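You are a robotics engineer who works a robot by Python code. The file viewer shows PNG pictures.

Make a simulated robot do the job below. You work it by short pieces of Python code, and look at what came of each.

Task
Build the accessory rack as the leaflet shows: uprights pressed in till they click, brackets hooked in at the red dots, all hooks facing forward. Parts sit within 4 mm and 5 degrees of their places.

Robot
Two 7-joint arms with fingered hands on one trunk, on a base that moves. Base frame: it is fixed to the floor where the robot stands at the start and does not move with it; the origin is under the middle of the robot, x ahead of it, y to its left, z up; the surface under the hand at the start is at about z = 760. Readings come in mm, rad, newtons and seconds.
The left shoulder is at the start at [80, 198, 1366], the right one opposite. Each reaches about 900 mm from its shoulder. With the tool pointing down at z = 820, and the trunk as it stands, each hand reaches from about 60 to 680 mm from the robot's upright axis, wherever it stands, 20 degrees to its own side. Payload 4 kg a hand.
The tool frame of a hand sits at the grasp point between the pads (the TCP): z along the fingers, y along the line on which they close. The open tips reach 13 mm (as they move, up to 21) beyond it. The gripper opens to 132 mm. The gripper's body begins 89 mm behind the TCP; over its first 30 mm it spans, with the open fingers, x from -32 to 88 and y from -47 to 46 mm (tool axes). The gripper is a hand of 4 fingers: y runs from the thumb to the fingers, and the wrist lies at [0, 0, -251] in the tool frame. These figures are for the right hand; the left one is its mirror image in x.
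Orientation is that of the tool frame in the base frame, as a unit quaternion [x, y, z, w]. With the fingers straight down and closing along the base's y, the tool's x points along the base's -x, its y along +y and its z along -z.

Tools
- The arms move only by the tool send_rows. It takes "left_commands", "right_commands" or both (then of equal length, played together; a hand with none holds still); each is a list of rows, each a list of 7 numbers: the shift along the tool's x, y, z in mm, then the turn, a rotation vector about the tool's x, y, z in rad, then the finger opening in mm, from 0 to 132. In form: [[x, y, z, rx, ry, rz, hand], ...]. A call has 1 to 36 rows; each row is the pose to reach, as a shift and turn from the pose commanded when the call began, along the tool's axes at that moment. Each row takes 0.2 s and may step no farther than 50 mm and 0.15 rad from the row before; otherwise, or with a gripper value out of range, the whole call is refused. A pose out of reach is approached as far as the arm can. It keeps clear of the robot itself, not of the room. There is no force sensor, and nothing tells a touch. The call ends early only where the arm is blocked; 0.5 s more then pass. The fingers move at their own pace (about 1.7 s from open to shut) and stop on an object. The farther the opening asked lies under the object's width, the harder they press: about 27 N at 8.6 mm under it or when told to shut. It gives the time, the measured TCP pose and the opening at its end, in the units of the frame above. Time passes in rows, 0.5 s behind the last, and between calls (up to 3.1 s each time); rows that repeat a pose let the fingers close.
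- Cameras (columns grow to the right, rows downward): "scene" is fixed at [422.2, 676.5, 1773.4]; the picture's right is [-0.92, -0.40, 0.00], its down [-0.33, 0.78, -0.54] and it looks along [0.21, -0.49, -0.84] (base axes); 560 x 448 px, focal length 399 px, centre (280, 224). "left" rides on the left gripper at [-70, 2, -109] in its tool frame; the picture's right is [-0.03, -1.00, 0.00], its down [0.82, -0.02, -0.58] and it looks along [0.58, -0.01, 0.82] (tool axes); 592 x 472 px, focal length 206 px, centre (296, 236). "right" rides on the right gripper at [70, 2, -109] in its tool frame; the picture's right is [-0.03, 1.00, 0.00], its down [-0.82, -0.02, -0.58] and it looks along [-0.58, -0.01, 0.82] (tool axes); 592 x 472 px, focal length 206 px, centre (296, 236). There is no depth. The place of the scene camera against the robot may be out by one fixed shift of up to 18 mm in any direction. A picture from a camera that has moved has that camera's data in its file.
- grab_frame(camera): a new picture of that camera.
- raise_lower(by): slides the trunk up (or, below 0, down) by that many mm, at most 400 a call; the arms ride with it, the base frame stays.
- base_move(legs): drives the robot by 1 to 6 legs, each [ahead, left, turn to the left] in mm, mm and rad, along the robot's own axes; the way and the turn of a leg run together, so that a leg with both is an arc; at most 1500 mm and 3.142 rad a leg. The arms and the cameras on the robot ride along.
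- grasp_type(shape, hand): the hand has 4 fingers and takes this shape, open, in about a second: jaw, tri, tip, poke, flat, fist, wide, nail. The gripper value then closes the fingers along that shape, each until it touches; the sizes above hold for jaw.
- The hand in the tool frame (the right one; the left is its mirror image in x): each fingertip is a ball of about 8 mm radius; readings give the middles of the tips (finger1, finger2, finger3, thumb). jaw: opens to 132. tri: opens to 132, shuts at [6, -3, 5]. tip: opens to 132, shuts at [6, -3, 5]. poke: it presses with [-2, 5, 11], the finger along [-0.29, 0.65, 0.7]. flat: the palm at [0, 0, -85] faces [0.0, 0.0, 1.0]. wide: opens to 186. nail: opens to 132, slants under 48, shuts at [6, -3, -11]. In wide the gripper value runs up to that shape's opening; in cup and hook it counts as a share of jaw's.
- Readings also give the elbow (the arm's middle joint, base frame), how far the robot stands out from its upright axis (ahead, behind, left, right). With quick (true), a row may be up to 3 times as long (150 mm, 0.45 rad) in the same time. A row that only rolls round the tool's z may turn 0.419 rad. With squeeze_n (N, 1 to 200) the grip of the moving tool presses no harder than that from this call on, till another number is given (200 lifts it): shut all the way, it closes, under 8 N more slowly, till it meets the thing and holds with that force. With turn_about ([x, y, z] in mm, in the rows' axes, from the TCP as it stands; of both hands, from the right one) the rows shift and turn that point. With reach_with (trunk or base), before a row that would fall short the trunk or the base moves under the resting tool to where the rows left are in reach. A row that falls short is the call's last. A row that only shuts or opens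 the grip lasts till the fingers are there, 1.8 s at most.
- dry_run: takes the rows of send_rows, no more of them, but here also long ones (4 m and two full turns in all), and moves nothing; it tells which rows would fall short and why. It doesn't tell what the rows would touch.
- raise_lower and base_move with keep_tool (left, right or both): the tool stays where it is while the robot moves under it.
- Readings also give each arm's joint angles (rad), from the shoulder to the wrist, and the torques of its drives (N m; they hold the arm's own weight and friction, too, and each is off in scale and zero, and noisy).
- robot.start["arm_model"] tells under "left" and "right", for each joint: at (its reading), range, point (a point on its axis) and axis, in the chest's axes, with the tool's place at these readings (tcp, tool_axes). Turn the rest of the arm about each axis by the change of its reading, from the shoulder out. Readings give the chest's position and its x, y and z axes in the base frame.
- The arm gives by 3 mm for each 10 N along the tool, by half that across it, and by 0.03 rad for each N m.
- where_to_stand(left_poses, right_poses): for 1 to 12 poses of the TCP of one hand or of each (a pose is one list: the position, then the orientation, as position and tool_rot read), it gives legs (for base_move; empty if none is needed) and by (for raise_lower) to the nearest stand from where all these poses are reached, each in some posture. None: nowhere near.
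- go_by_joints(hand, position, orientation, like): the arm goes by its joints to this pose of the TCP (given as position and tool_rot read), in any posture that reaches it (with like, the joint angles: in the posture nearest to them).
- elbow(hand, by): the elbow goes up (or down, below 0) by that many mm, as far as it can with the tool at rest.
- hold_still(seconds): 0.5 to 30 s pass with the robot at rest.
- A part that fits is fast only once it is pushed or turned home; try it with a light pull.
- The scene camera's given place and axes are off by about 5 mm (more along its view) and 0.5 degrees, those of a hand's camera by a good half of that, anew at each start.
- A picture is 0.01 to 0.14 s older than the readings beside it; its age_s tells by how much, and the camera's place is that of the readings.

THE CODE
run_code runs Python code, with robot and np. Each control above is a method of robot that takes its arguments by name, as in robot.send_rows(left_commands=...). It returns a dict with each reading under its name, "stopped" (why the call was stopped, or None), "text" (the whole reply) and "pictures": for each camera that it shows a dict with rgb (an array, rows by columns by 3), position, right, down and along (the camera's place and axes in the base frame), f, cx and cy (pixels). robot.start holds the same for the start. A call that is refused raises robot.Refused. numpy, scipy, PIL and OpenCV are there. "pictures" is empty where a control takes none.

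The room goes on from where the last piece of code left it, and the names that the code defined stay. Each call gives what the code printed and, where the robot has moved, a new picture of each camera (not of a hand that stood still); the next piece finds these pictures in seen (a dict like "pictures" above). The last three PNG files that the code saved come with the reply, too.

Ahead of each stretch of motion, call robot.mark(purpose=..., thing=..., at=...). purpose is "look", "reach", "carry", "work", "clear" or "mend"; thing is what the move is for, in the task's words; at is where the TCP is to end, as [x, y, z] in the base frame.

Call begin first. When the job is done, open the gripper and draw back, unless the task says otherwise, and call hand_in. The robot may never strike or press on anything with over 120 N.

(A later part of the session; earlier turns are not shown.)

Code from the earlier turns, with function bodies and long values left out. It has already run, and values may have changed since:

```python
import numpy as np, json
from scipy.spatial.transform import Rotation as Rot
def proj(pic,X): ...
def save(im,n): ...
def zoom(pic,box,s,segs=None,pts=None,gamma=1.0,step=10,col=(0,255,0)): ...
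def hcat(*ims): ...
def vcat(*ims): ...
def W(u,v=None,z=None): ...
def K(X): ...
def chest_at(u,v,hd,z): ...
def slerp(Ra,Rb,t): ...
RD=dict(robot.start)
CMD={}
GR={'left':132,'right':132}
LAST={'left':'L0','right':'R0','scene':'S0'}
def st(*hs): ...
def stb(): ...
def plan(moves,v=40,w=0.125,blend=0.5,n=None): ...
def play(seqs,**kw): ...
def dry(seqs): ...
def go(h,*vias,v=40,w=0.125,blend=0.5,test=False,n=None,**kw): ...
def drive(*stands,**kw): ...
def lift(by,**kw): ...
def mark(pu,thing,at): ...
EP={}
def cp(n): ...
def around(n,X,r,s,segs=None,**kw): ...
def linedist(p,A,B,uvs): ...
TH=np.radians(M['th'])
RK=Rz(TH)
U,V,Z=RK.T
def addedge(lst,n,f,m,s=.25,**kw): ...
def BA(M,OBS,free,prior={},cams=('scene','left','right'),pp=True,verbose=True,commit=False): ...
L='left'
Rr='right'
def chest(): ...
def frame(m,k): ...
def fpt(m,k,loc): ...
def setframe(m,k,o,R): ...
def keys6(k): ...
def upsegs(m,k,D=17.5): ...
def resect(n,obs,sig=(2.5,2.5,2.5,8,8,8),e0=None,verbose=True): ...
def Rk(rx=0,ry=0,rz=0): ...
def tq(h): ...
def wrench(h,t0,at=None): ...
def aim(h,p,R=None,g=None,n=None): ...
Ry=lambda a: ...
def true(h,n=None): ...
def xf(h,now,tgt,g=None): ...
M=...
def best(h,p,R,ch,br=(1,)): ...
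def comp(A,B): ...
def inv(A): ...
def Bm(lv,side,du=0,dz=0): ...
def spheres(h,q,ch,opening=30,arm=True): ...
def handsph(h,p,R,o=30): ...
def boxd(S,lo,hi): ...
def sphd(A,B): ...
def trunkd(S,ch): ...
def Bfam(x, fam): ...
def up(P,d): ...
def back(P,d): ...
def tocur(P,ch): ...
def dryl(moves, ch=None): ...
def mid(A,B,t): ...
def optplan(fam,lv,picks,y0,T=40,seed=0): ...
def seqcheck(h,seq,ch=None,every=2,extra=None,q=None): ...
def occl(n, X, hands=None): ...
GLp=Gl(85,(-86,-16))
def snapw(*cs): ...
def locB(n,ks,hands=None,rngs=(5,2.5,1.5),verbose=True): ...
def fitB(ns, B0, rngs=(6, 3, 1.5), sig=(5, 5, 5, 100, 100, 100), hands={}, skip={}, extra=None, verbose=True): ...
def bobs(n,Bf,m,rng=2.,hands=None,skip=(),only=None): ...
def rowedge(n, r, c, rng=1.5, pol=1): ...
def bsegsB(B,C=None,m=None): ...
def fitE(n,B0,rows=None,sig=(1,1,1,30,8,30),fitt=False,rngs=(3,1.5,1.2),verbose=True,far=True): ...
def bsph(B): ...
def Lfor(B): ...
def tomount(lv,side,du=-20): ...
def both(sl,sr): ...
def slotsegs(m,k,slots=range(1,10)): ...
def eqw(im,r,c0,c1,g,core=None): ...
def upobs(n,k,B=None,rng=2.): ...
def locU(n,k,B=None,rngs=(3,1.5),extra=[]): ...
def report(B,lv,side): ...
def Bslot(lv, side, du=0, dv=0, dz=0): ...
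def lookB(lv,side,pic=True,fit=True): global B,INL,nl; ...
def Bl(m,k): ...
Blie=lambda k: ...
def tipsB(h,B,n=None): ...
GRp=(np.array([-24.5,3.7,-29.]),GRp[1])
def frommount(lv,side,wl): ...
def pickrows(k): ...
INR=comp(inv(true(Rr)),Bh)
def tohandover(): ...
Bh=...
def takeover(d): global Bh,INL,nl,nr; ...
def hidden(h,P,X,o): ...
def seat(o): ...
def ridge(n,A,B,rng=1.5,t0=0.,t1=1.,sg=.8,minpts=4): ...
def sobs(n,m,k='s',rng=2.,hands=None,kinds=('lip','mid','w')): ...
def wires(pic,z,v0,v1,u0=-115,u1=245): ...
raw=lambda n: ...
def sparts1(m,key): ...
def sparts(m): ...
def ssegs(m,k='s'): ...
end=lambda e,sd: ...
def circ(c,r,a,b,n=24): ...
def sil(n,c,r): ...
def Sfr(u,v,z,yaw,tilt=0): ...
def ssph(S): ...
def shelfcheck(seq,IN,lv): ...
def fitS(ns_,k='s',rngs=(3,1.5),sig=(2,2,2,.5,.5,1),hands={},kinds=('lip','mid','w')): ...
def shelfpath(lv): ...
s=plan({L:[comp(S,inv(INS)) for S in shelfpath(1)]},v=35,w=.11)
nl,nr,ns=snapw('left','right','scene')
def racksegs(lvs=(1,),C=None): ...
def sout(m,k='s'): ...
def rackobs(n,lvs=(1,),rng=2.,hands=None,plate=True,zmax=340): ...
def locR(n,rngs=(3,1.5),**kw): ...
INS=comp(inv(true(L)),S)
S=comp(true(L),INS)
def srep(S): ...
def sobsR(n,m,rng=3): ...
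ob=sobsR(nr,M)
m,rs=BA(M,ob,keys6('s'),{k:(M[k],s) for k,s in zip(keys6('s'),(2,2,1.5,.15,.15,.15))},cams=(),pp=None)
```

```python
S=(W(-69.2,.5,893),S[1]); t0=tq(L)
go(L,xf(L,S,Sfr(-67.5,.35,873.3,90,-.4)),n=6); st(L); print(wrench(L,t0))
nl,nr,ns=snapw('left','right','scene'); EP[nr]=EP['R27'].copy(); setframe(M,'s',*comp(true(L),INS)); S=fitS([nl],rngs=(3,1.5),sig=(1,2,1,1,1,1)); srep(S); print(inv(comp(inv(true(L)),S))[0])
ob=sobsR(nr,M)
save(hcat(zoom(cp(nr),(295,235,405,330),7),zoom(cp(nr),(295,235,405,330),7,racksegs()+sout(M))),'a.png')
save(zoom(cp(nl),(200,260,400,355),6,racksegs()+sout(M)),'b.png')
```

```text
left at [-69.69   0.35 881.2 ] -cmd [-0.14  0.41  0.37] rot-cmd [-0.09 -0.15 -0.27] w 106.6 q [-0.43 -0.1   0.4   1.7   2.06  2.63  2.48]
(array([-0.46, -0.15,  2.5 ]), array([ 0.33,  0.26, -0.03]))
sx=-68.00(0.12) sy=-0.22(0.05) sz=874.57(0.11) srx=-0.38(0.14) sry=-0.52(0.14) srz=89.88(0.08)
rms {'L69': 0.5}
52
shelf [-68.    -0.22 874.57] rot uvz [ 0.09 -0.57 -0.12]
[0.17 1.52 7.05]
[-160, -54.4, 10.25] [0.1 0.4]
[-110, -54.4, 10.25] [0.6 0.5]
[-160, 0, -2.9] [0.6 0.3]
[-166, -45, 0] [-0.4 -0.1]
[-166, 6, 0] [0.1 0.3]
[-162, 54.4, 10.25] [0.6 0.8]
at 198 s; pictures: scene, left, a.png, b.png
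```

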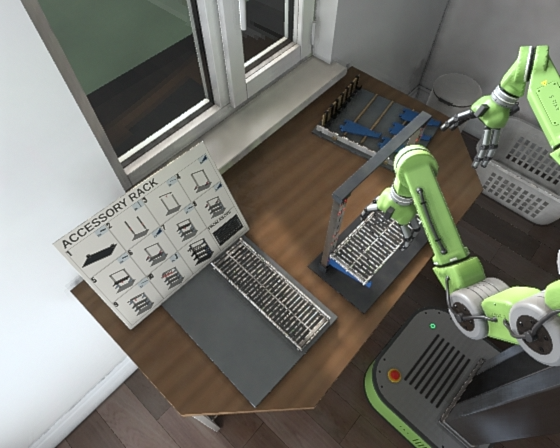

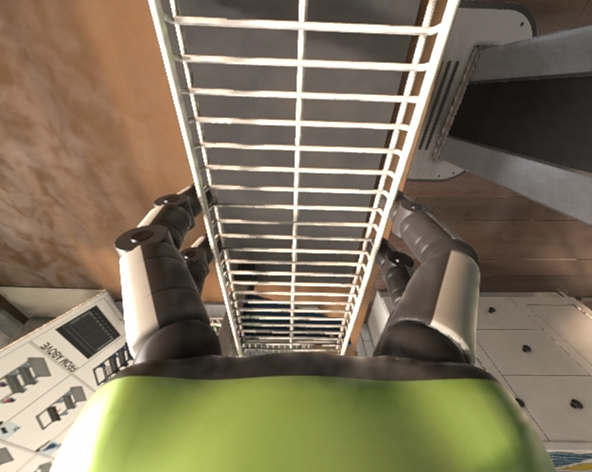

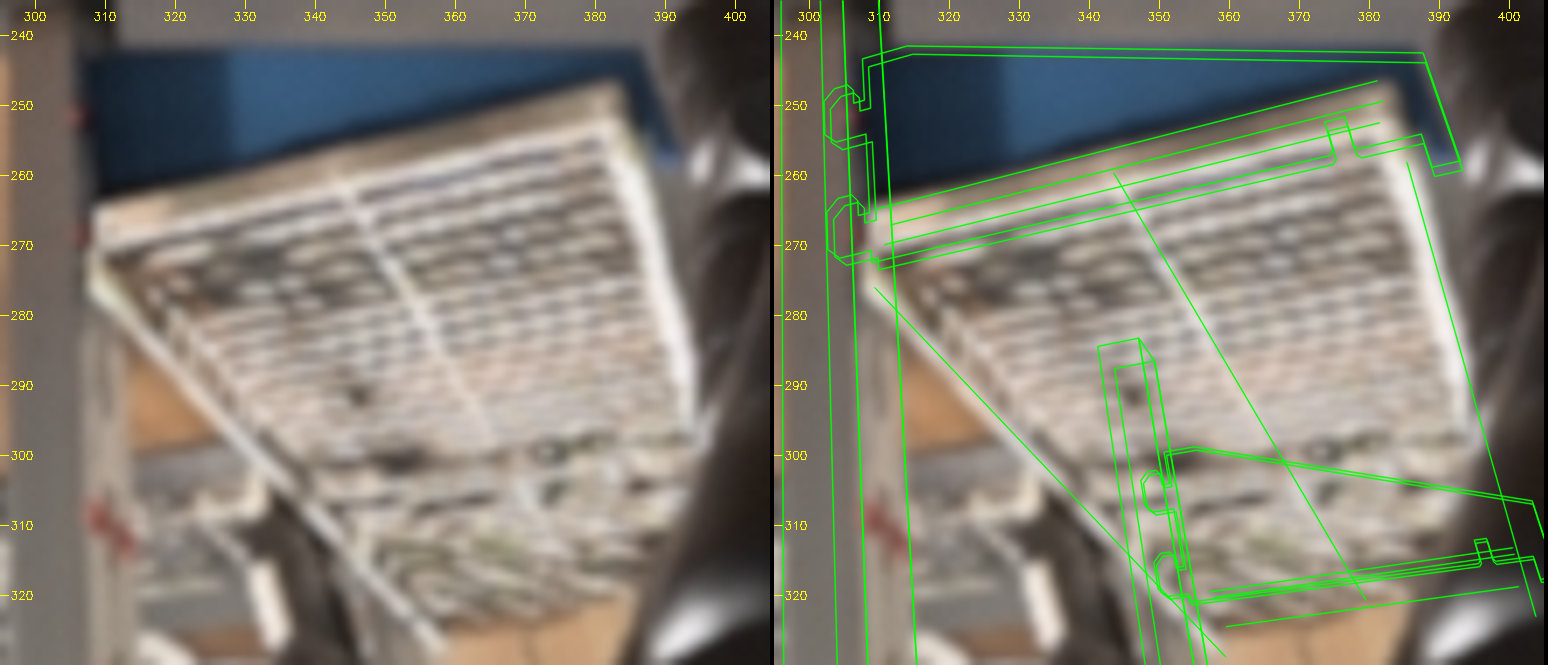

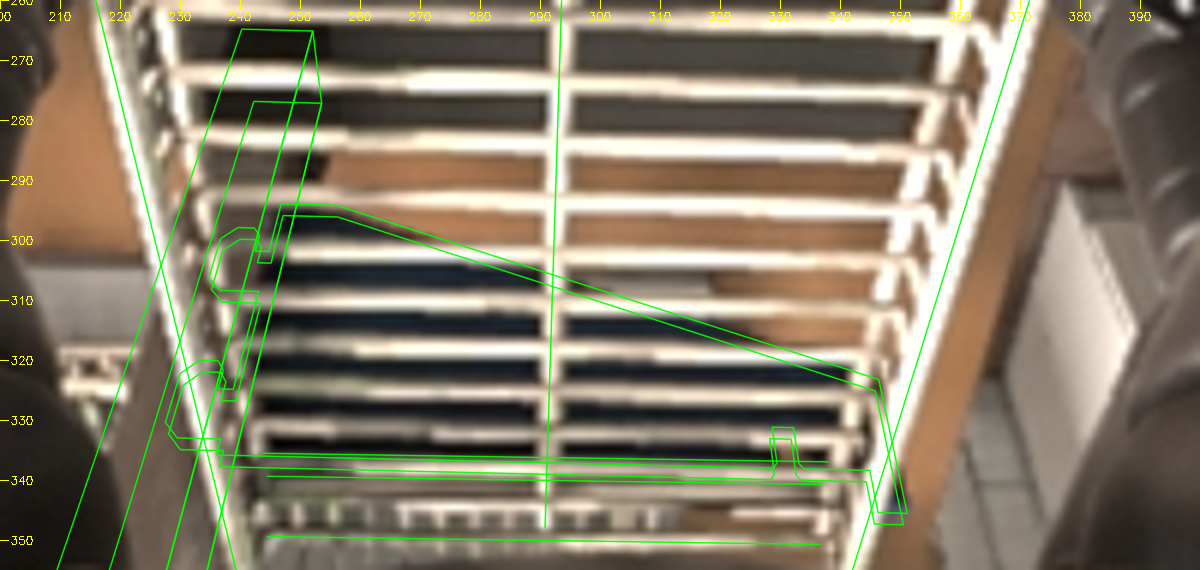

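```python
TOPZ=888
def rackd(S,lv=1):
    return min(boxd(S,[-12,-168,760],[20,168,1125]),boxd(S,[-205,-600,700],[500,600,790])+10,boxd(S,[340,-520,700],[430,-240,835])+12,boxd(S,[-133,-170,760],[0,170,TOPZ])+10)
def evplan(y,fam,lv,picks,show=False):
    ch=chest_at(*y[:4]); B=Bfam(y[4:10],fam); PR,PL=comp(B,GRp),comp(B,GLp); sc=[]
    def ps(h,P,o):
        q,m=best(h,*P,ch)
        if q is None or m<0.0: raise ValueError
        S=spheres(h,q,ch,o); sc.append(('m'+h,m/.25)); sc.append(('obst'+h,rackd(S)/35 if P[0][2]>830 else 9)); sc.append(('trunk'+h,(trunkd(S[8:],ch)+58)/35)); sc.append(('sing',(abs(q[5])-.15)/.3)); return q,S
    try:
        qr,SR=ps(Rr,PR,51); ql,SL=ps(L,PL,20)
        sc.append(('aa',min(sphd(SR[:18],SL),sphd(SL[:18],SR))/50))
        SP=[ps(Rr,comp(Blie(b),GRp),66) for b in picks]; qu,SU=ps(Rr,up(comp(Blie(picks[-1]),GRp),25),66)
        Mr,Ml=comp(Bm(lv,-1,-20,8),GLp),comp(Bm(lv,1,-20,8),GLp); via=(W(y[10:13]),slerp(PL[1],Mr[1],y[13]))
        q0=ql; dq=0
        for P in (back(PL,70),mid(back(PL,70),via,.5),via,mid(via,Mr,.5),Mr,Ml):
            q,S=ps(L,P,10); sc.append(('aa2',min(sphd(SU[:18],S),sphd(S[:18],SU))/40)); sc.append(('jump',3-2*np.abs(q-q0).max()/1.2)); dq+=np.abs(q-q0).max(); q0=q
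            if P is not Mr and P is not Ml: sc.append(('hook',rackd(bsph(comp(P,inv(GLp))))/25))
            if show: print(K(P[0]).round(),q.round(2))
        q,m=best(L,*up(comp(Bm(lv,-1),GLp),40),ch); sc.append(('mm',m/.15))
        sc.append(('jumpR',3-2*np.abs(qr-qu).max()/2.2))
    except ValueError: return -9,0,sc
    return min(s for _,s in sc),dq+np.abs(qr-qu).max(),sc
y2=optplan('a',2,('b4','b3'),[-430,-370,25,1335,255,-345,985,-80,-10,-6,-45,-245,1000,.42],60)
y2b=optplan('a',2,('b4','b1'),y2,30,2)
```

```text
[ 173. -300.  985.] [-0.88 -0.24  0.97  0.92  2.31  0.61  0.82]
[  74. -277.  994.] [-0.94 -0.5   0.86  1.47  2.29  0.94  0.72]
[ -26. -255. 1004.] [-1.04 -0.66  0.69  1.94  2.18  1.25  0.71]
[ -70. -203.  984.] [-0.85 -0.52  0.78  1.94  2.07  2.1   0.52]
[-113. -150.  963.] [-0.47 -0.63  1.31  1.4   2.04  2.65  0.37]
[-113.  150.  963.] [ 0.24 -0.03  1.15  0.84  2.27  2.44 -0.15]
a [-411.8 -389.9   32.4 1339.4  254.6 -332.   967.9  -81.2  -19.8  -12.7  -25.7 -255.1 1003.7    0.2] 0.80 5.1 [('mright', 0.8), ('mm', 0.83), ('mleft', 0.85), ('trunkleft', 0.85), ('trunkleft', 0.85), ('trunkleft', 0.89)]
[ 136. -290.  928.] [-0.94  0.07  0.05  1.23  0.85  0.56  2.48]
[  47. -254.  966.] [-0.96 -0.44  0.42  1.49  1.18  0.53  2.17]
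[ -41. -217. 1004.] [-1.01 -0.75  0.42  1.86  1.36  0.59  1.97]
[ -77. -183.  984.] [-1.01 -0.71  0.66  2.07  2.07  1.66  1.03]
[-113. -150.  963.] [-0.55 -0.76  1.41  1.37  2.15  2.51  0.61]
[-113.  150.  963.] [ 0.24 -0.23  1.28  0.91  2.27  2.43 -0.1 ]
a [-410.  -351.7   29.9 1346.9  216.6 -324.2  946.7  -86.8    0.9  -25.   -41.1 -216.9 1004.4    0. ] 0.80 5.4 [('obstleft', 0.8), ('mright', 0.8), ('trunkleft', 0.81), ('trunkleft', 0.82), ('obstleft', 0.83), ('trunkleft', 0.85)]
at 198 s; pictures: none, as the robot has not moved
```

```python
A2=(-415,-392,27); CZ2=1345; chA=chest_at(*A2,CZ2); xho=np.array([255,-335,980,-80,-15,-10.])
y=np.r_[A2,CZ2,xho,-35,-250,1003,.33]; e=evplan(y,'a',2,('b4','b3'),True); print(e[:2],[(a,round(float(b),2)) for a,b in sorted(e[2],key=lambda s:s[1])[:8]])
HO=Bfam(xho,'a'); PL=comp(HO,GLp); PR=comp(HO,GRp); Mr=comp(Bm(2,-1,-20,7),GLp); Ml=comp(Bm(2,1,-20,7),GLp); via=(W(-35,-250,1003),slerp(PL[1],Mr[1],.33)); WL=back(PL,75)
PK,PK2=comp(Blie('b4'),GRp),comp(Blie('b3'),GRp)
r=dryl({L:[(W(-100,-100,1100),Mr[1],26),(*WL,26),(*WL,26),(*WL,26),(*WL,26),(*PL,26),(*PL,3),(*back(PL,60),3),(*via,3),(*Mr,3),(*Ml,3),(*up(Ml,40),3),(*up(Mr,45),3),(*via,3),(*WL,26),(*WL,26),(*PL,26)],
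        Rr:[(*up(PK2,150),66),(*up(PK,100),66),(*PK,66),(*up(PK,80),50),(*PR,50),(*PR,50),(*back(PR,25),66),(*back(PR,25),66),(*up(PK2,130),66),(*up(PK2,22),66)]+[(*up(PK2,22),66)]*2+[(*PK2,66)]*3+[(*PR,50)]*2},chA)
```

```text
(-9, 0) [('sing', 1.24), ('mright', 1.32), ('aa', 1.86), ('trunkleft', 1.96), ('obstleft', 2.55), ('mleft', 3.12), ('obstright', 4.14), ('sing', 7.94)]
left hand would fall short: row 1, 2, 3, 4, 5, 6, 7, 8, 9, 15, 16, 17 (row 1: joint 3, 6 at its end (1 is at the shoulder); short by 70.0 mm and 0.576 rad; another posture of the arm reaches the last pose; with reach_with the robot looks for a place from which the rows are in reach)
right hand would fall short: row 3 (row 3: the arm is stretched; short by 24.0 mm and 0.0 rad; another posture of the arm reaches the last pose; with reach_with the robot looks for a place from which the rows are in reach)
left fingertips at the last pose, as now bent (base frame): [[490.0, -238.0, 924.0], [467.0, -264.0, 931.0], [505.0, -266.0, 1047.0], [528.0, -240.0, 1040.0]]
right fingertips at the last pose, as now bent (base frame): [[538.0, -339.0, 968.0], [517.0, -367.0, 975.0], [405.0, -278.0, 1013.0], [426.0, -250.0, 1006.0]]
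at 198 s; pictures: scene
```

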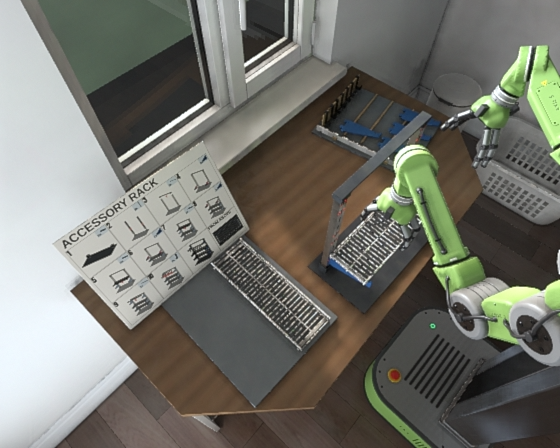

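```python
A2=(-420,-382,23); CZ2=1268; chA=chest_at(*A2,CZ2); chB=chest_at(*A2,CZ2+100)
xho=np.array([265,-338,1013,-79,-10,-6.]); HO=Bfam(xho,'a'); PL=comp(HO,GLp); PR=comp(HO,GRp)
y=np.r_[A2,CZ2+100,xho,-45,-240,1010,.42]; e=evplan(y,'a',2,('b3',),True); print(e[:2],[(a,round(float(b),2)) for a,b in sorted(e[2],key=lambda s:s[1])[:8]])
PK=comp(Blie('b4'),GRp); print(best(Rr,*PK,chA))
tR=tocur(up(PK,30),chA); tL=tocur((W(-55,-262,1025),slerp(PL[1],Mr[1],.42)),chB); print(K(tR[0]),K(tL[0]))
def releaseshelf(tL):
    a=CMD[L]; p=a[0]-Z*2.2; first=[(p,a[1],0)]+[(p,a[1],132)]*3; g=GR[L]; CMD[L]=(p,a[1]); GR[L]=132
    s=plan({L:[(p+RK@[-2,0,38],a[1],132),(p+RK@[-35,-15,75],Ry(215),40),(*tL,22)]})[L]; CMD[L]=a; GR[L]=g
    return first+s
sl=releaseshelf(tL); a=CMD[Rr]
sr=[(*a,132)]*9+plan({Rr:[(W(50,-320,935),slerp(a[1],tR[1],.5),67),tR]},n=len(sl)-9)[Rr]
s=both(sl,sr); dry(s); seqcheck(L,s[L],every=2); seqcheck(Rr,s[Rr],every=3)
print([round(sphd(handsph(L,*r_[:2],r_[2]),ssph(frame(M,'s')))) for r_ in sl])
def drivecheck(A,czs,poses):
    x,y,hd=RD['robot x, y, heading']; c0=K([x,y,0]); h0=np.degrees(hd-TH); cz=chest()[0][2]; out=[]
    sts=[(c0[0]+(A[0]-c0[0])*t,c0[1]+(A[1]-c0[1])*t,h0+(A[2]-h0)*t,cz) for t in np.linspace(0,1,9)]+[(*A,z) for z in czs]
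    for h,(P,o) in poses.items():
        q,m=best(h,*P,chest()); print(h,[round(min(boxd(S,[-10,-166,760],[14,-133,1122]),boxd(S,[-10,133,760],[14,166,1122]),boxd(S,[-10,-166,1116],[14,166,1122]),boxd(S,[-133,-170,760],[0,170,TOPZ]))) for S in [spheres(h,q,chest_at(*s_),o) for s_ in sts]])
drivecheck(A2,[1310,CZ2],{L:(tL,22),Rr:(tR,67)})
```

```text
[ 180. -311. 1022.] [-0.83 -0.16  0.67  1.14  1.84  0.67  1.1 ]
[  68. -275. 1016.] [-0.95 -0.33  0.55  1.68  1.94  1.28  0.85]
[ -45. -240. 1010.] [-1.03 -0.62  0.74  1.9   1.86  1.79  0.81]
[ -79. -195.  987.] [-0.73 -0.59  0.84  1.89  1.98  2.25  0.62]
[-113. -150.  963.] [-0.34 -0.73  1.24  1.51  2.16  2.51  0.52]
[-113.  150.  963.] [ 0.43 -0.19  1.23  0.86  2.35  2.33 -0.1 ]
(np.float64(0.7893162714013741), np.float64(4.617280154463822)) [('trunkleft', 0.79), ('trunkleft', 0.83), ('trunkleft', 0.91), ('obstleft', 1.11), ('trunkleft', 1.16), ('sing', 1.37), ('obstleft', 1.41), ('mright', 1.41)]
(array([0.03, 0.95, 0.1 , 0.37, 2.63, 1.69, 1.26]), np.float64(0.2341068969464879))
[ 193.35 -262.26  898.32] [ -95.81  -80.05 1012.4 ]
30 rows: every row is in reach
left fingertips at the last pose, as now bent (base frame): [[293.0, 8.0, 960.0], [292.0, -25.0, 973.0], [376.0, 4.0, 1056.0], [377.0, 38.0, 1043.0]]
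right fingertips at the last pose, as now bent (base frame): [[566.0, -191.0, 893.0], [596.0, -211.0, 893.0], [514.0, -334.0, 893.0], [484.0, -315.0, 893.0]]
1 [-70.  -0. 879.] [-0.42 -0.31  0.81  1.39  2.22  2.42  2.64] m 0.36 frame 3 low 866
3 [-70.  -0. 879.] [-0.42 -0.31  0.81  1.39  2.22  2.42  2.64] m 0.36 frame 3 low 865
5 [-70.  -0. 894.] [-0.42 -0.39  0.99  1.3   2.22  2.42  2.65] m 0.36 frame 8 low 881
7 [-77.  -2. 922.] [-0.44 -0.52  1.26  1.16  2.22  2.43  2.51] m 0.40 frame 23 low 909
9 [-85.  -6. 932.] [-0.46 -0.58  1.35  1.13  2.21  2.43  2.28] m 0.31 frame 31 low 919
11 [-94. -10. 941.] [-0.48 -0.55  1.28  1.24  2.11  2.56  1.95] m 0.30 frame 41 low 928
13 [-100.  -15.  950.] [-0.52 -0.61  1.36  1.21  2.09  2.56  1.75] m 0.30 frame 53 low 937
15 [-103.  -21.  959.] [-0.59 -0.65  1.42  1.18  2.04  2.52  1.6 ] m 0.24 frame 57 low 944
17 [-103.  -30.  967.] [-0.7  -0.6   1.3   1.31  1.86  2.58  1.39] m 0.28 frame 64 low 949
19 [-101.  -38.  974.] [-0.8  -0.62  1.3   1.34  1.8   2.49  1.3 ] m 0.36 frame 75 low 953
21 [-100.  -47.  982.] [-0.89 -0.65  1.27  1.4   1.76  2.39  1.21] m 0.39 frame 85 low 958
23 [-99. -55. 990.] [-0.98 -0.56  1.04  1.6   1.66  2.37  1.03] m 0.50 frame 86 low 963
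25 [-98. -64. 998.] [-1.05 -0.57  0.96  1.69  1.67  2.23  0.95] m 0.58 frame 84 low 969
27 [ -97.  -72. 1005.] [-1.09 -0.44  0.63  1.95  1.65  2.15  0.77] m 0.62 frame 80 low 971
29 [ -96.  -79. 1012.] [-1.12 -0.58  0.75  1.91  1.74  1.95  0.77] m 0.58 frame 73 low 979
30 [ -96.  -80. 1012.] [-1.12 -0.58  0.73  1.92  1.75  1.93  0.76] m 0.58 frame 72 low 979
1 [ -75. -336.  943.] [ 0.49 -0.57  1.21  1.32  2.43  2.56 -0.97] m 0.30 frame 162 low 925
4 [ -75. -336.  943.] [ 0.49 -0.57  1.21  1.32  2.43  2.56 -0.97] m 0.30 frame 162 low 925
7 [ -75. -336.  943.] [ 0.49 -0.57  1.21  1.32  2.43  2.56 -0.97] m 0.30 frame 162 low 925
10 [ -69. -335.  943.] [ 0.48 -0.55  1.21  1.3   2.43  2.55 -0.92] m 0.32 frame 153 low 925
13 [ -33. -331.  941.] [ 0.39 -0.44  1.16  1.23  2.45  2.46 -0.59] m 0.41 frame 124 low 922
16 [   7. -325.  938.] [ 0.31 -0.27  1.06  1.17  2.43  2.41 -0.28] m 0.43 frame 101 low 919
19 [  48. -316.  933.] [ 0.23 -0.06  0.87  1.15  2.38  2.39  0.01] m 0.47 frame 88 low 915
22 [  91. -303.  924.] [0.16 0.14 0.73 1.02 2.39 2.3  0.34] m 0.47 frame 88 low 907
25 [ 136. -285.  913.] [0.09 0.46 0.37 1.01 2.38 2.24 0.64] m 0.48 frame 66 low 898
28 [ 181. -267.  901.] [0.04 0.77 0.15 0.73 2.48 2.01 1.03] m 0.38 frame 35 low 888
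30 [ 193. -262.  898.] [ 0.03  0.95 -0.07  0.71  2.51  1.94  1.14] m 0.35 frame 31 low 885
[14, 7, 7, 7, 8, 25, 27, 29, 33, 37, 42, 47, 51, 55, 58, 61, 63, 65, 67, 69, 72, 74, 77, 80, 83, 86, 89, 91, 92, 93]
left [74, 56, 43, 35, 30, 33, 45, 56, 72, 72, 69]
right [30, 47, 65, 83, 102, 121, 140, 159, 177, 176, 176]
at 198 s; pictures: scene
```

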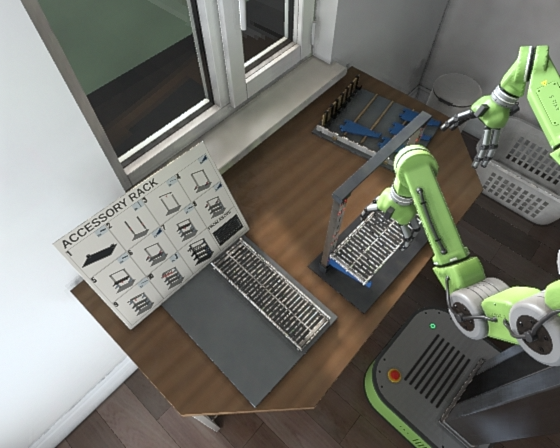

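```python
a=CMD[L]; p=a[0]-Z*2.2; mark('clear','shelf',tL[0])
play({L:[(p,a[1],0)]*2+[(p,a[1],132)]*3+[(p+RK@[-.06*d,0,d],a[1],132) for d in(6,20,34,40)]}); st(L)
nl,nr,ns=snapw('left','right','scene'); EP[nr]=EP['R27'].copy()
S=fitS([nl],rngs=(3,1.5),sig=(2,2,2,1,1,1)); srep(S); ob=sobsR(nr,M)
save(hcat(zoom(cp(nr),(295,235,405,330),7),zoom(cp(nr),(295,235,405,330),7,racksegs()+sout(M))),'a.png')
save(vcat(zoom(cp(nl),(210,270,380,350),6),zoom(cp(nl),(210,270,380,350),6,racksegs()+sout(M))),'b.png')
```

```text
left at [-71.93  -0.79 917.8 ] -cmd [ 0.01 -0.73 -0.83] rot-cmd [-0.09 -0.15 -0.27] w 131.8 q [-0.43 -0.21  0.68  1.6   1.89  2.82  2.32]
sx=-67.97(0.11) sy=-1.07(0.05) sz=873.30(0.13) srx=-0.78(0.16) sry=-0.17(0.16) srz=89.93(0.06)
rms {'L70': 0.81}
61
shelf [-67.97  -1.07 873.3 ] rot uvz [-0.38 -0.6  -0.07]
[-160, -54.4, 10.25] [-0.6 -0.3]
[-110, -54.4, 10.25] [-0.2 -0.2]
[-160, 0, -2.9] [0.2 0.4]
[-166, -45, 0] [-1.3 -1.1]
[-166, 6, 0] [-1.1 -0.9]
[-162, 54.4, 10.25] [0.8 1.1]
at 201 s; pictures: scene, left, a.png, b.png
```

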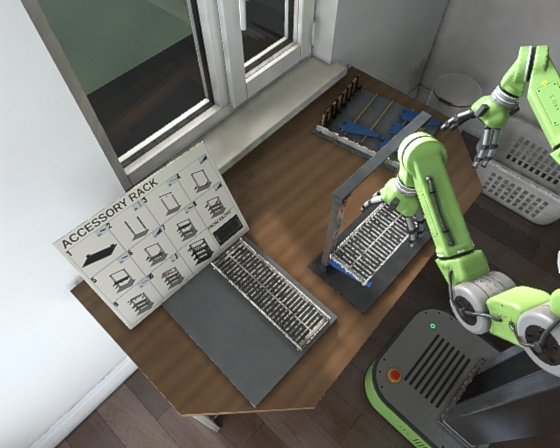

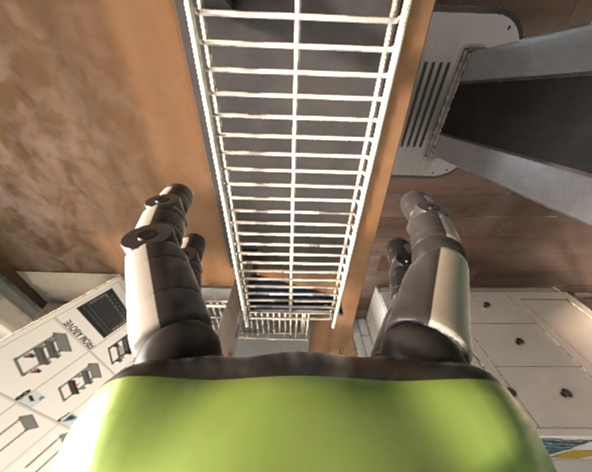

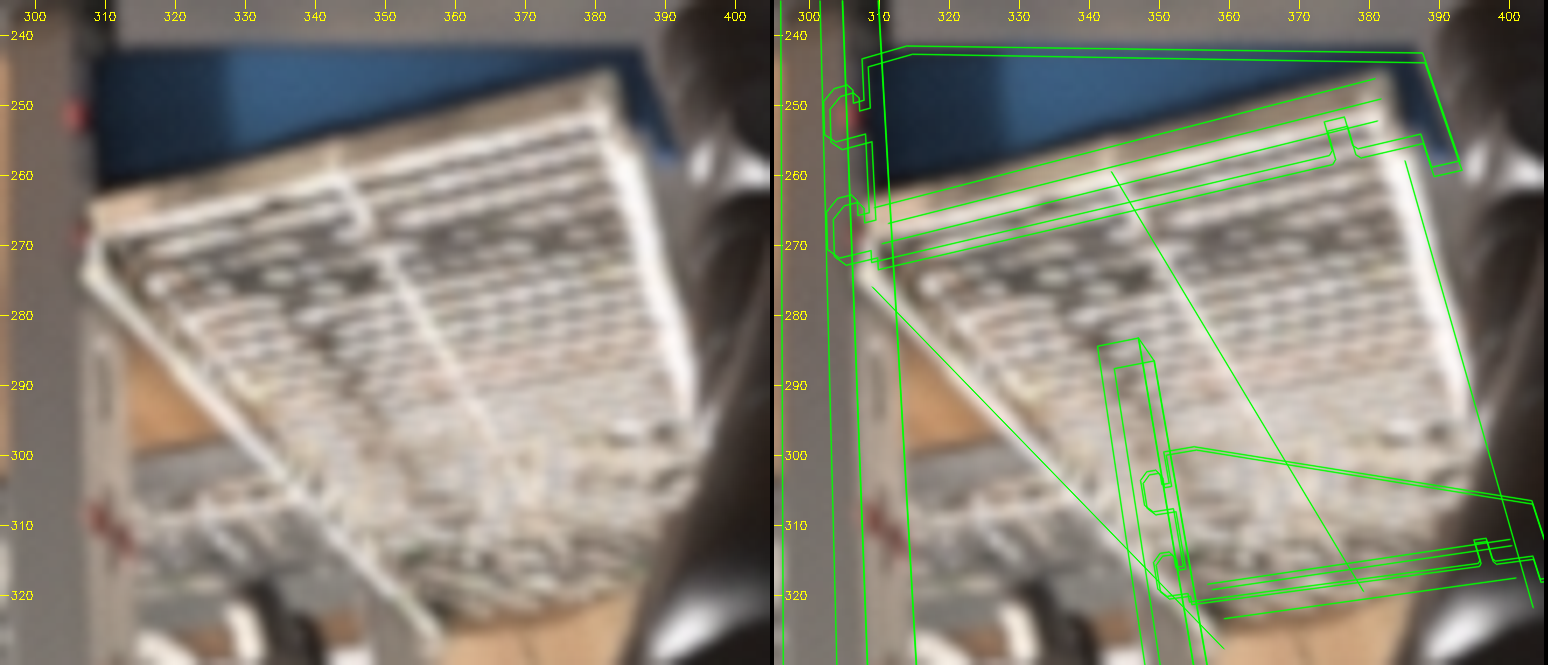

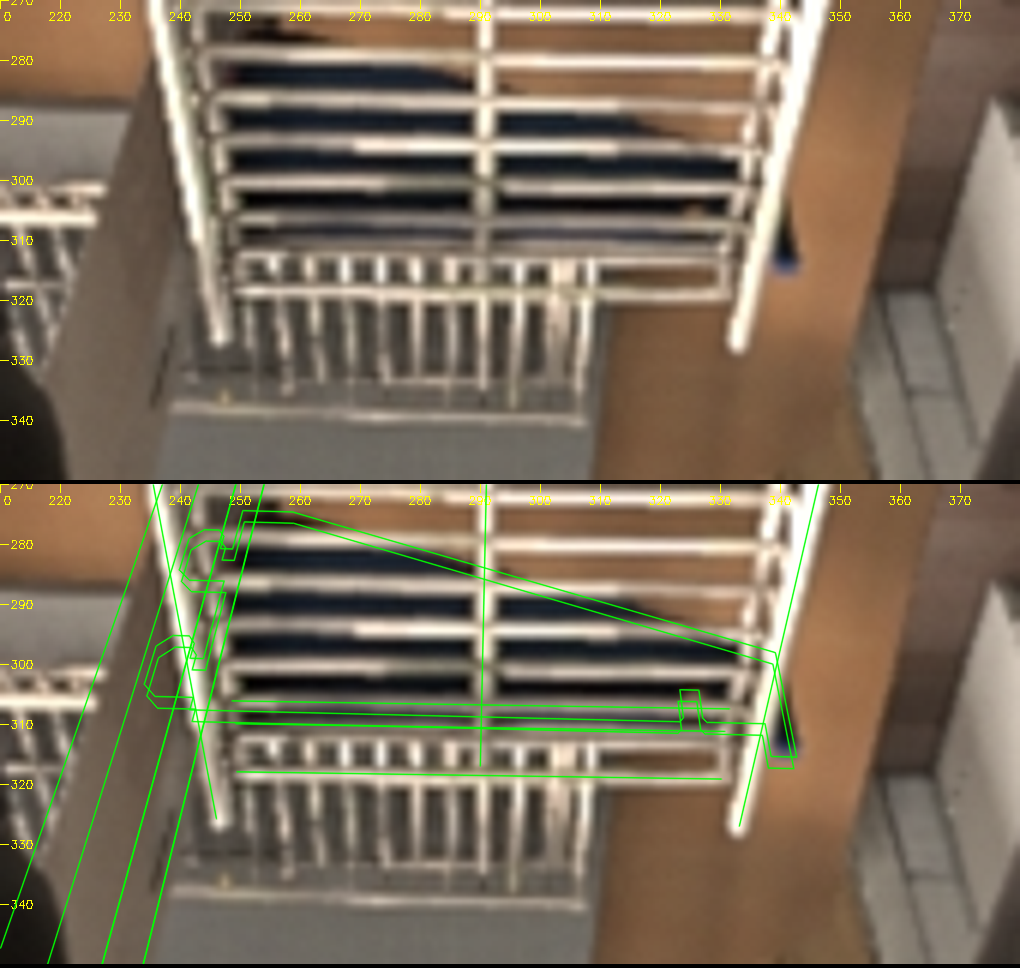

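```python
S1=frame(M,'s'); tR=tocur((up(PK,38)[0]-V*22,PK[1]),chA); a=CMD[L]; b=CMD[Rr]
s=plan({L:[(a[0]+RK@[-33,-15,35],Ry(215),40),(*tL,22)],Rr:[(W(50,-330,938),slerp(b[1],tR[1],.5),67),tR]},w=.135)
r=dry(s); drivecheck(A2,[1310,CZ2],{L:(tL,22),Rr:(tR,67)})
if 'every row is in reach' in r['text']:
    mark('reach','bracket',up(PK,30)[0]); play(s); drive(A2); lift(CZ2-chest()[0][2]); stb(); st()
    nr,nl,ns=snapw('right','left','scene'); locB(nr,['b4']); print(tipsB(Rr,Blie('b4')).round(1))
    save(zoom(cp(nr),(200,0,592,330),3,bsegsB(Blie('b4'),cp(nr)['position'])),'a.png')
```

```text
23 rows: every row is in reach
left fingertips at the last pose, as now bent (base frame): [[284.0, 6.0, 953.0], [283.0, -28.0, 966.0], [385.0, 8.0, 1067.0], [387.0, 41.0, 1053.0]]
right fingertips at the last pose, as now bent (base frame): [[550.0, -207.0, 901.0], [580.0, -227.0, 901.0], [499.0, -350.0, 901.0], [469.0, -331.0, 901.0]]
left [74, 56, 42, 35, 30, 33, 45, 55, 72, 72, 69]
right [42, 60, 78, 96, 115, 134, 153, 172, 190, 190, 190]
base [-416.41 -383.36] hd 23.0 chest z 1269.9 t 210.9 {'left': 'L70', 'right': 'R30', 'scene': 'S29'}
left at [ -51.12 -264.52  925.8 ] -cmd [0. 0. 0.] rot-cmd [0. 0. 0.] w 21.0 q [-1.13 -0.78  1.03  1.73  1.8   1.82  0.89]
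right at [ 284.05 -339.2   818.9 ] -cmd [0. 0. 0.] rot-cmd [0. 0. 0.] w 67.0 q [0.07 0.74 0.34 0.53 2.5  1.96 1.1 ]
R31 shift [ 0.71 -0.2  -0.18] rot [ 0.35  0.41 -0.16] sd [0.61 0.68 0.33 4.47 3.67 1.18] rms 0.41 n 16
[[-43.7  36.9 -46.9]
 [ -8.1  36.5 -46.7]
 [ -8.9  36.3  36. ]
 [-45.5  35.8  35.6]]
at 211 s; pictures: scene, right, left, a.png
```

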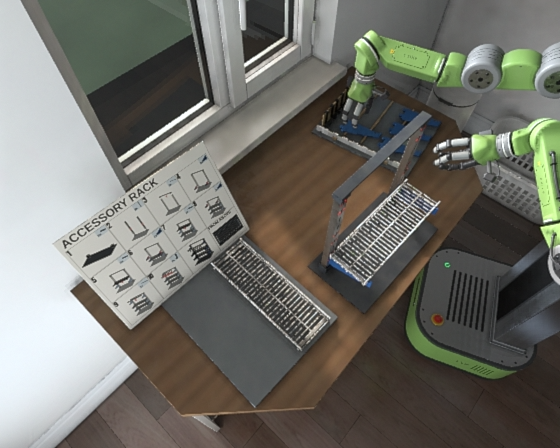

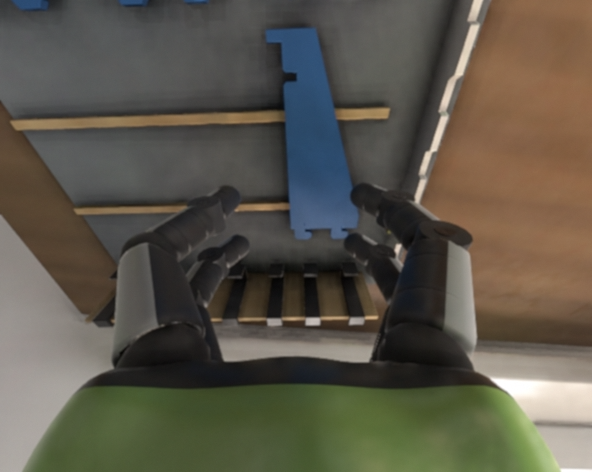

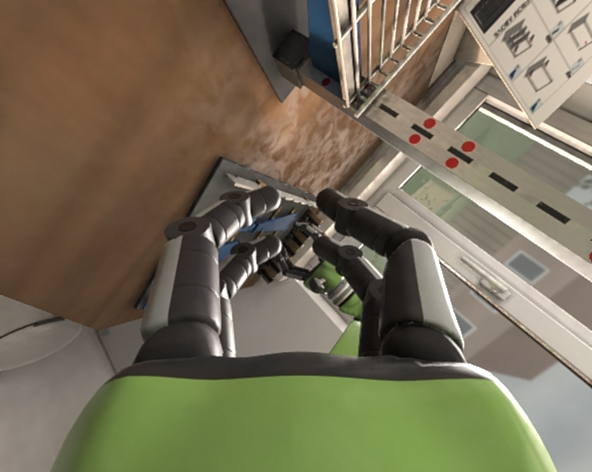

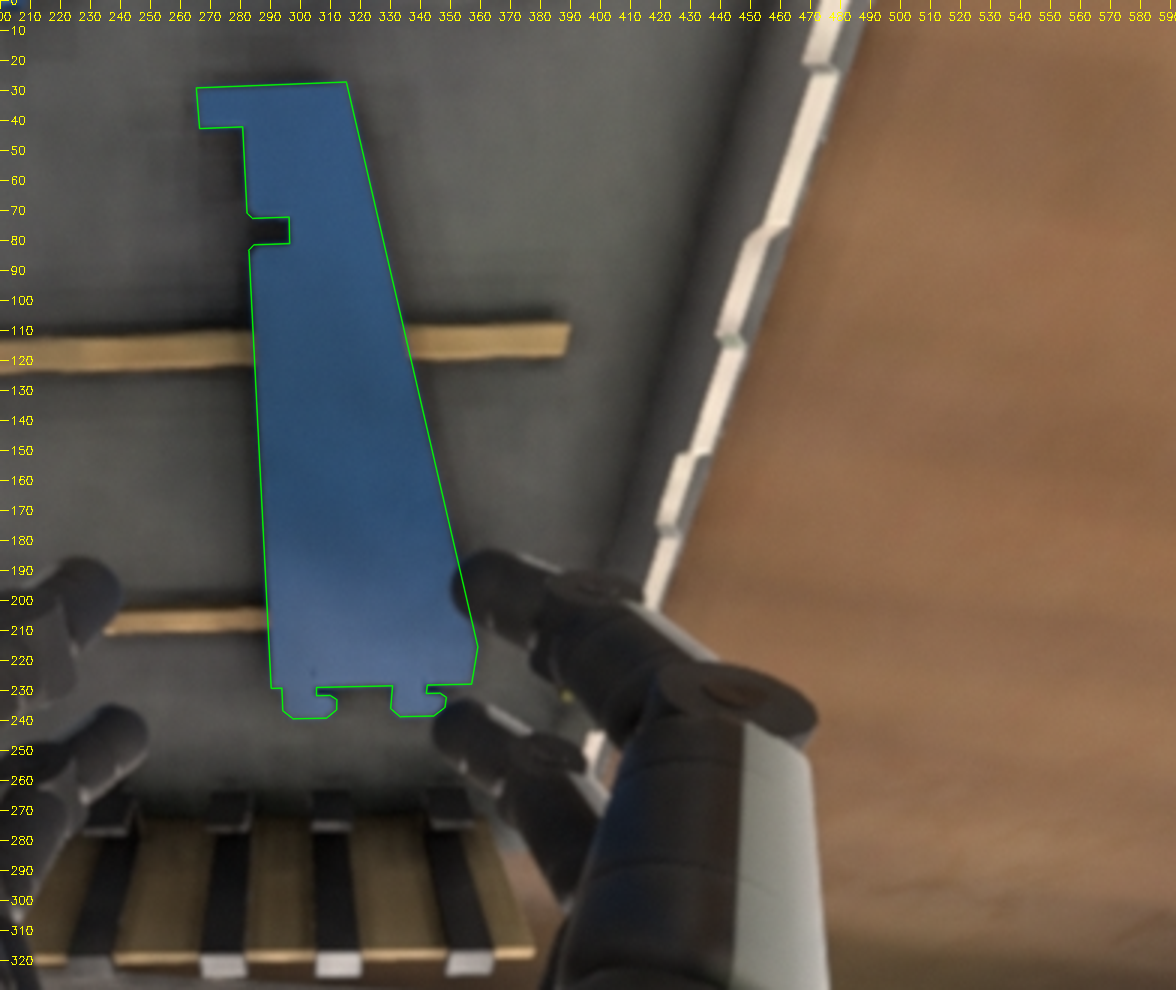

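```python
def pickrows(k):
    a=CMD[Rr]; p,R,_=aim(Rr,*comp(Blie(k),GRp)); h=a[0][2]-p[2]; d=(a[0]-p)*[1,1,0]
    pr=[(.8,.92),(.4,.75),(.1,.55),(0,.35),(0,.17),(0,.05),(0,0),(0,0)] if np.linalg.norm(d)>5 else [(.6,.85),(.2,.55),(0,.25),(0,.07),(0,0),(0,0),(0,0)]
    return [(p+d*x+Z*h*z,slerp(R,a[1],x),63.8) for x,z in pr]+[(p,R,0)]*8
def afterpick(k,others):
    global Bh,INR,nr
    st(Rr); print(RD['right_fingertips']); prev=LAST['right']; nr,=snapw('right'); EP[nr]=EP.get(prev,np.zeros(6)).copy()
    if others: locB(nr,others)
    print(tipsB(Rr,Blie(k)).round(1))
    Bh=fitB([nr],Blie(k),(9,5,2,1.5),sig=(3,.5 if others else 1.5,3,3,50,3)); print(tipsB(Rr,Bh).round(1)); INR=comp(inv(true(Rr)),Bh)
    save(zoom(cp(nr),(150,0,480,300),2,bsegsB(Bh,cp(nr)['position'])),'a.png')
s={Rr:pickrows('b4')}; r=dry(s)
if 'every row is in reach' in r['text']: play(s,squeeze_n=7); afterpick('b4',[])
```

```text
16 rows: every row is in reach
right fingertips at the last pose, as now bent (base frame): [[595.0, -301.0, 775.0], [630.0, -307.0, 775.0], [616.0, -388.0, 775.0], [580.0, -381.0, 774.0]]
right at [ 284.04 -316.11  782.  ] -cmd [ 2.22 -0.41  0.69] rot-cmd [-0.06 -0.16 -0.2 ] w 49.5 q [0.03 0.88 0.13 0.45 2.6  1.75 1.24]
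[[17.5, 25.3, 5.3], [-17.5, 33.6, 5.0], [-17.5, -35.0, 5.1], [18.0, -33.3, 4.7]]
[[-39.5  -0.4 -53.9]
 [ -4.4   0.  -62.1]
 [ -4.7  -0.1   6.5]
 [-40.2   0.2   4.7]]
fitB [  1.4  -0.2   1.2  -0.  -57.2   0.7] sd [0.06 0.17 0.1  2.9  1.21 2.51] rms 0.38 n 13
[[-44.   -0.1 -52.6]
 [ -9.5   0.2 -62.8]
 [ -5.8   0.1   5.7]
 [-41.4   0.4   5.9]]
at 215 s; pictures: scene, right, a.png
```

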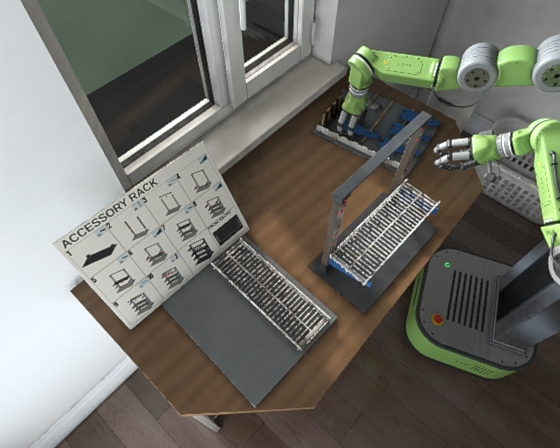

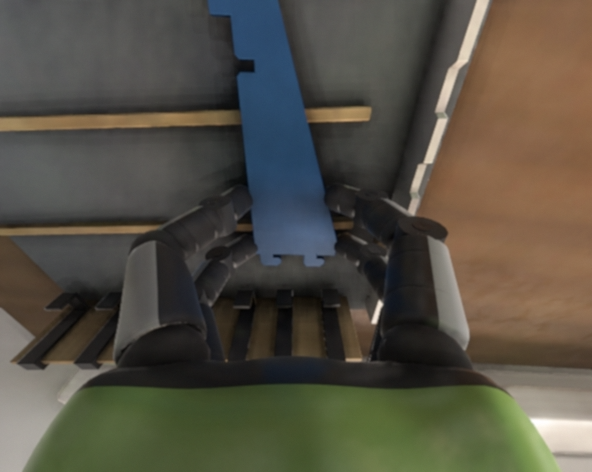

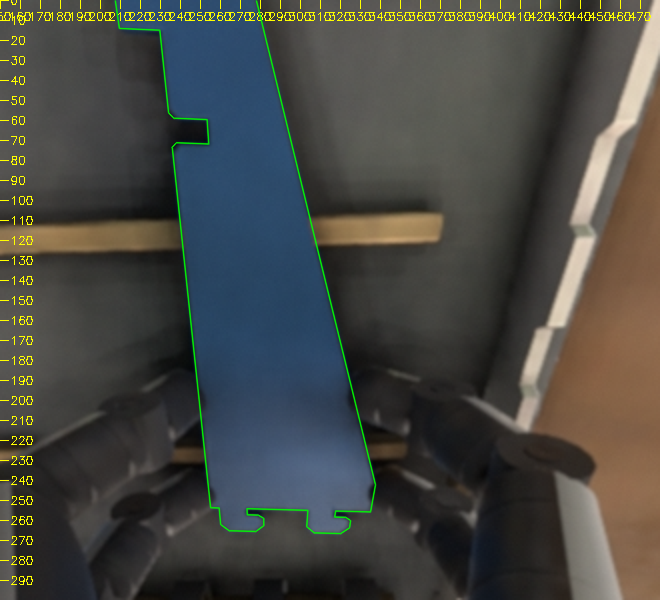

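```python
mark('carry','bracket',comp(HO,inv(INR))[0]); lift(100); stb(); print(RD['right_fingertips'])
def tohandover(first=True,lead=5):
    a=CMD[Rr]; tgt=comp(HO,inv(INR))
    r1=[(a[0]+Z*d,a[1],0) for d in(3,10,22)] if first else []
    if first: CMD[Rr]=r1[-1][:2]
    r2=plan({Rr:([(a[0]+Z*65,slerp(a[1],tgt[1],.12))] if first else [])+[tgt]},v=35)[Rr]; CMD[Rr]=a
    sr=r1+r2; tg=comp(HO,GLp); b=CMD[L]
    if np.linalg.norm(b[0]-tg[0])<100: mv=[(b[0]+(tg[0]-b[0])*t,slerp(b[1],tg[1],t),GR[L]) for t in(.12,.42,.75,.94,1)]
    else:
        w=back(tg,75); mv=plan({L:[(*w,GR[L])]})[L][:-1]+[(w[0]+(tg[0]-w[0])*t,tg[1],GR[L]) for t in(.08,.35,.62,.84,.96,1)]; lead=6
    sl=[(*b,GR[L])]*max(0,len(sr)-1+lead-len(mv))+mv
    s=both(sl,sr)
    print('hand gap',[round(sphd(np.vstack([handsph(Rr,*r_[:2],55),bsph(comp(r_[:2],INR))]),handsph(L,*l_[:2],22))) for l_,r_ in zip(s[L],s[Rr])])
    return s
s=tohandover(False); r=dry(s); seqcheck(L,s[L],every=2); seqcheck(Rr,s[Rr],every=3)
```

```text
base [-416.5  -383.39] hd 23.0 chest z 1365.4 t 216.8 {'left': 'L71', 'right': 'R32', 'scene': 'S30'}
[[17.5, 25.3, 5.3], [-17.5, 33.6, 5.0], [-17.5, -35.0, 5.1], [18.0, -33.3, 4.7]]
hand gap [219, 215, 213, 213, 214, 217, 210, 185, 156, 129, 105, 84, 57, 40, 30, 17, 13, 10, 11, 10]
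20 rows: every row is in reach
left fingertips at the last pose, as now bent (base frame): [[582.0, -306.0, 990.0], [573.0, -341.0, 995.0], [580.0, -338.0, 1032.0], [589.0, -303.0, 1028.0]]
right fingertips at the last pose, as now bent (base frame): [[611.0, -369.0, 1009.0], [617.0, -405.0, 1011.0], [549.0, -398.0, 1023.0], [555.0, -362.0, 1019.0]]
1 [ -50. -263. 1024.] [-1.12 -0.59  0.75  1.91  1.76  1.92  0.77] m 0.57 frame 70 low 991
3 [ -50. -263. 1024.] [-1.12 -0.59  0.75  1.91  1.76  1.92  0.77] m 0.57 frame 70 low 991
5 [ -50. -263. 1024.] [-1.12 -0.59  0.75  1.91  1.76  1.92  0.77] m 0.57 frame 70 low 991
7 [ -37. -266. 1024.] [-1.11 -0.52  0.68  1.93  1.77  1.87  0.76] m 0.63 frame 66 low 984
9 [  21. -278. 1024.] [-1.05 -0.35  0.5   1.87  1.85  1.59  0.78] m 0.69 frame 73 low 972
11 [  85. -292. 1023.] [-0.97 -0.27  0.5   1.67  1.92  1.22  0.84] m 0.88 frame 68 low 973
13 [ 150. -306. 1023.] [-0.88 -0.14  0.45  1.46  1.93  0.87  0.93] m 0.91 frame 60 low 972
15 [ 181. -311. 1022.] [-0.84 -0.18  0.71  1.12  1.84  0.68  1.1 ] m 0.95 frame 69 low 969
17 [ 221. -307. 1015.] [-0.79 -0.05  0.7   0.94  1.8   0.6   1.19] m 0.91 frame 91 low 962
19 [ 246. -304. 1011.] [-0.76  0.11  0.5   0.98  1.82  0.57  1.18] m 0.95 frame 99 low 958
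20 [ 249. -304. 1011.] [-0.76  0.13  0.47  0.99  1.83  0.57  1.18] m 0.92 frame 97 low 958
1 [ 283. -318.  883.] [0.03 0.88 0.14 0.45 2.58 1.78 1.27] m 0.28 frame 179 low 870
4 [ 282. -327.  914.] [0.03 0.88 0.09 0.62 2.44 1.99 1.48] m 0.42 frame 178 low 900
7 [ 281. -337.  946.] [0.03 0.89 0.16 0.61 2.32 2.15 1.73] m 0.54 frame 183 low 932
10 [ 280. -347.  978.] [0.04 0.96 0.1  0.66 2.19 2.33 1.94] m 0.53 frame 192 low 963
13 [ 279. -357. 1011.] [0.06 0.98 0.24 0.49 2.13 2.42 2.2 ] m 0.44 frame 209 low 995
16 [ 279. -360. 1019.] [0.06 1.   0.26 0.46 2.11 2.45 2.27] m 0.42 frame 215 low 1003
19 [ 279. -360. 1019.] [0.06 1.   0.26 0.46 2.11 2.45 2.27] m 0.42 frame 215 low 1003
20 [ 279. -360. 1019.] [0.06 1.   0.26 0.46 2.11 2.45 2.27] m 0.42 frame 215 low 1003
at 217 s; pictures: scene, right, left
```

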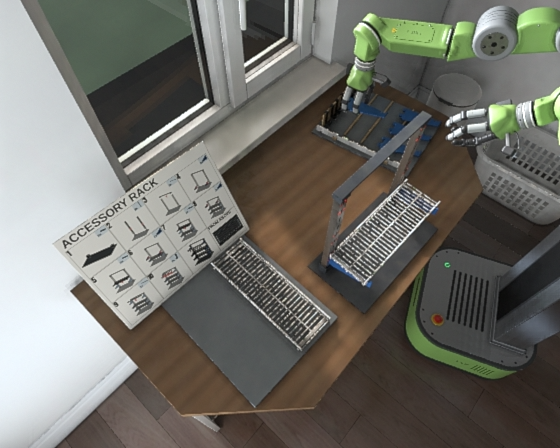

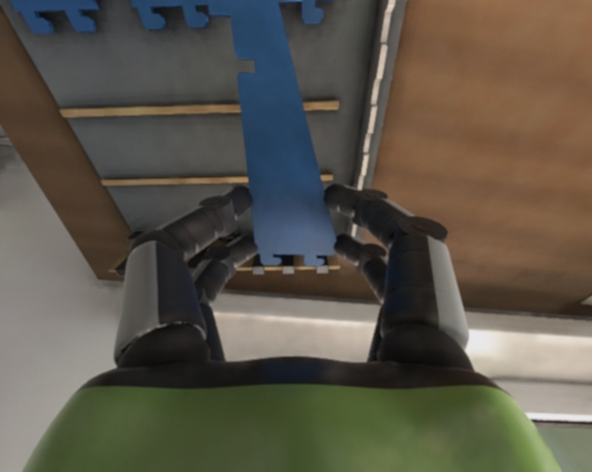

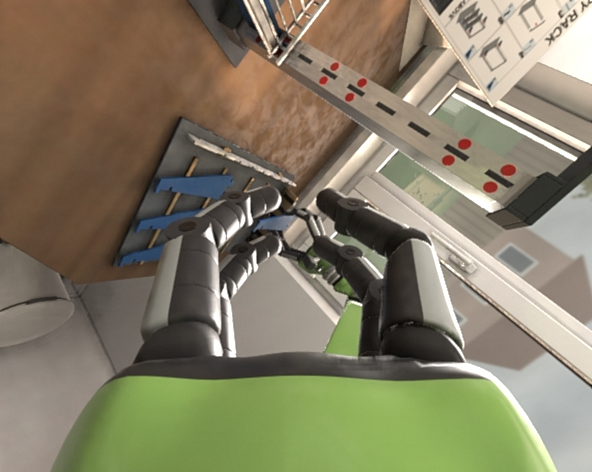

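```python
def lookHO():
    global Bh,nr,nl
    st(); print(RD['right_fingertips'])
    nr,nl=snapw('right','left'); Bh=fitB([nr],comp(true(Rr),INR),(3,2,1.5),sig=(.7,.7,1,10,20,5),hands={nr:handsph(L,*true(L),20)})
    tb=tipsB(L,Bh); Be=fitE(nl,Bh,rows=np.arange(174.5,225),sig=(1.5,3,1.5,10,5,10),rngs=(7,3,1.5),far=False); te=tipsB(L,Be); print('tips mean: right cam',tb.mean(0).round(1),'left cam',te.mean(0).round(1))
    save(hcat(zoom(cp(nr),(150,0,420,290),3,bsegsB(Bh,cp(nr)['position'])),zoom(cp(nl),(255,150,345,324),5,bsegsB(Be))),'a.png')
    d=np.array([-86.5,0,-16])-[(tb.mean(0)[0]+te.mean(0)[0])/2,te.mean(0)[1],(tb.mean(0)[2]+te.mean(0)[2])/2]; print('shift',d.round(1)); return d
play(s); d=lookHO()
```

```text
left at [ 247.23 -305.37 1011.4 ] -cmd [-1.83 -1.27  0.63] rot-cmd [ 0.08 -0.04 -0.11] w 21.0 q [-0.77  0.1   0.5   1.    1.83  0.57  1.17]
right at [ 277.71 -360.04 1020.2 ] -cmd [-1.04 -0.03  0.97] rot-cmd [-0.02  0.42  0.16] w 49.0 q [0.06 0.96 0.32 0.44 2.1  2.46 2.26]
[[17.5, 25.3, 5.3], [-17.9, 32.8, 4.9], [-17.5, -35.0, 5.1], [18.0, -33.3, 4.7]]
fitB [ 0.6 -0.9 -0.1  6.7  1.3  0. ] sd [0.36 0.43 0.13 8.09 2.53 4.95] rms 0.75 n 7
fitE [ 0.88  1.23 -0.56 10.24 -1.62  6.74  3.9 ] sd [0.48 0.32 1.19 5.77 3.93 2.84 0.  ] rms 0.48 rows 51 cross [(array([-125.,  -18.]), np.float64(164.96)), (array([-125.,    8.]), np.float64(186.39))] [-0.2  0.2]
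tips mean: right cam [-85.1   1.  -15.1] left cam [-86.    0.2 -14.4]
shift [-0.9 -0.2 -1.3]
at 222 s; pictures: scene, right, left, a.png
```

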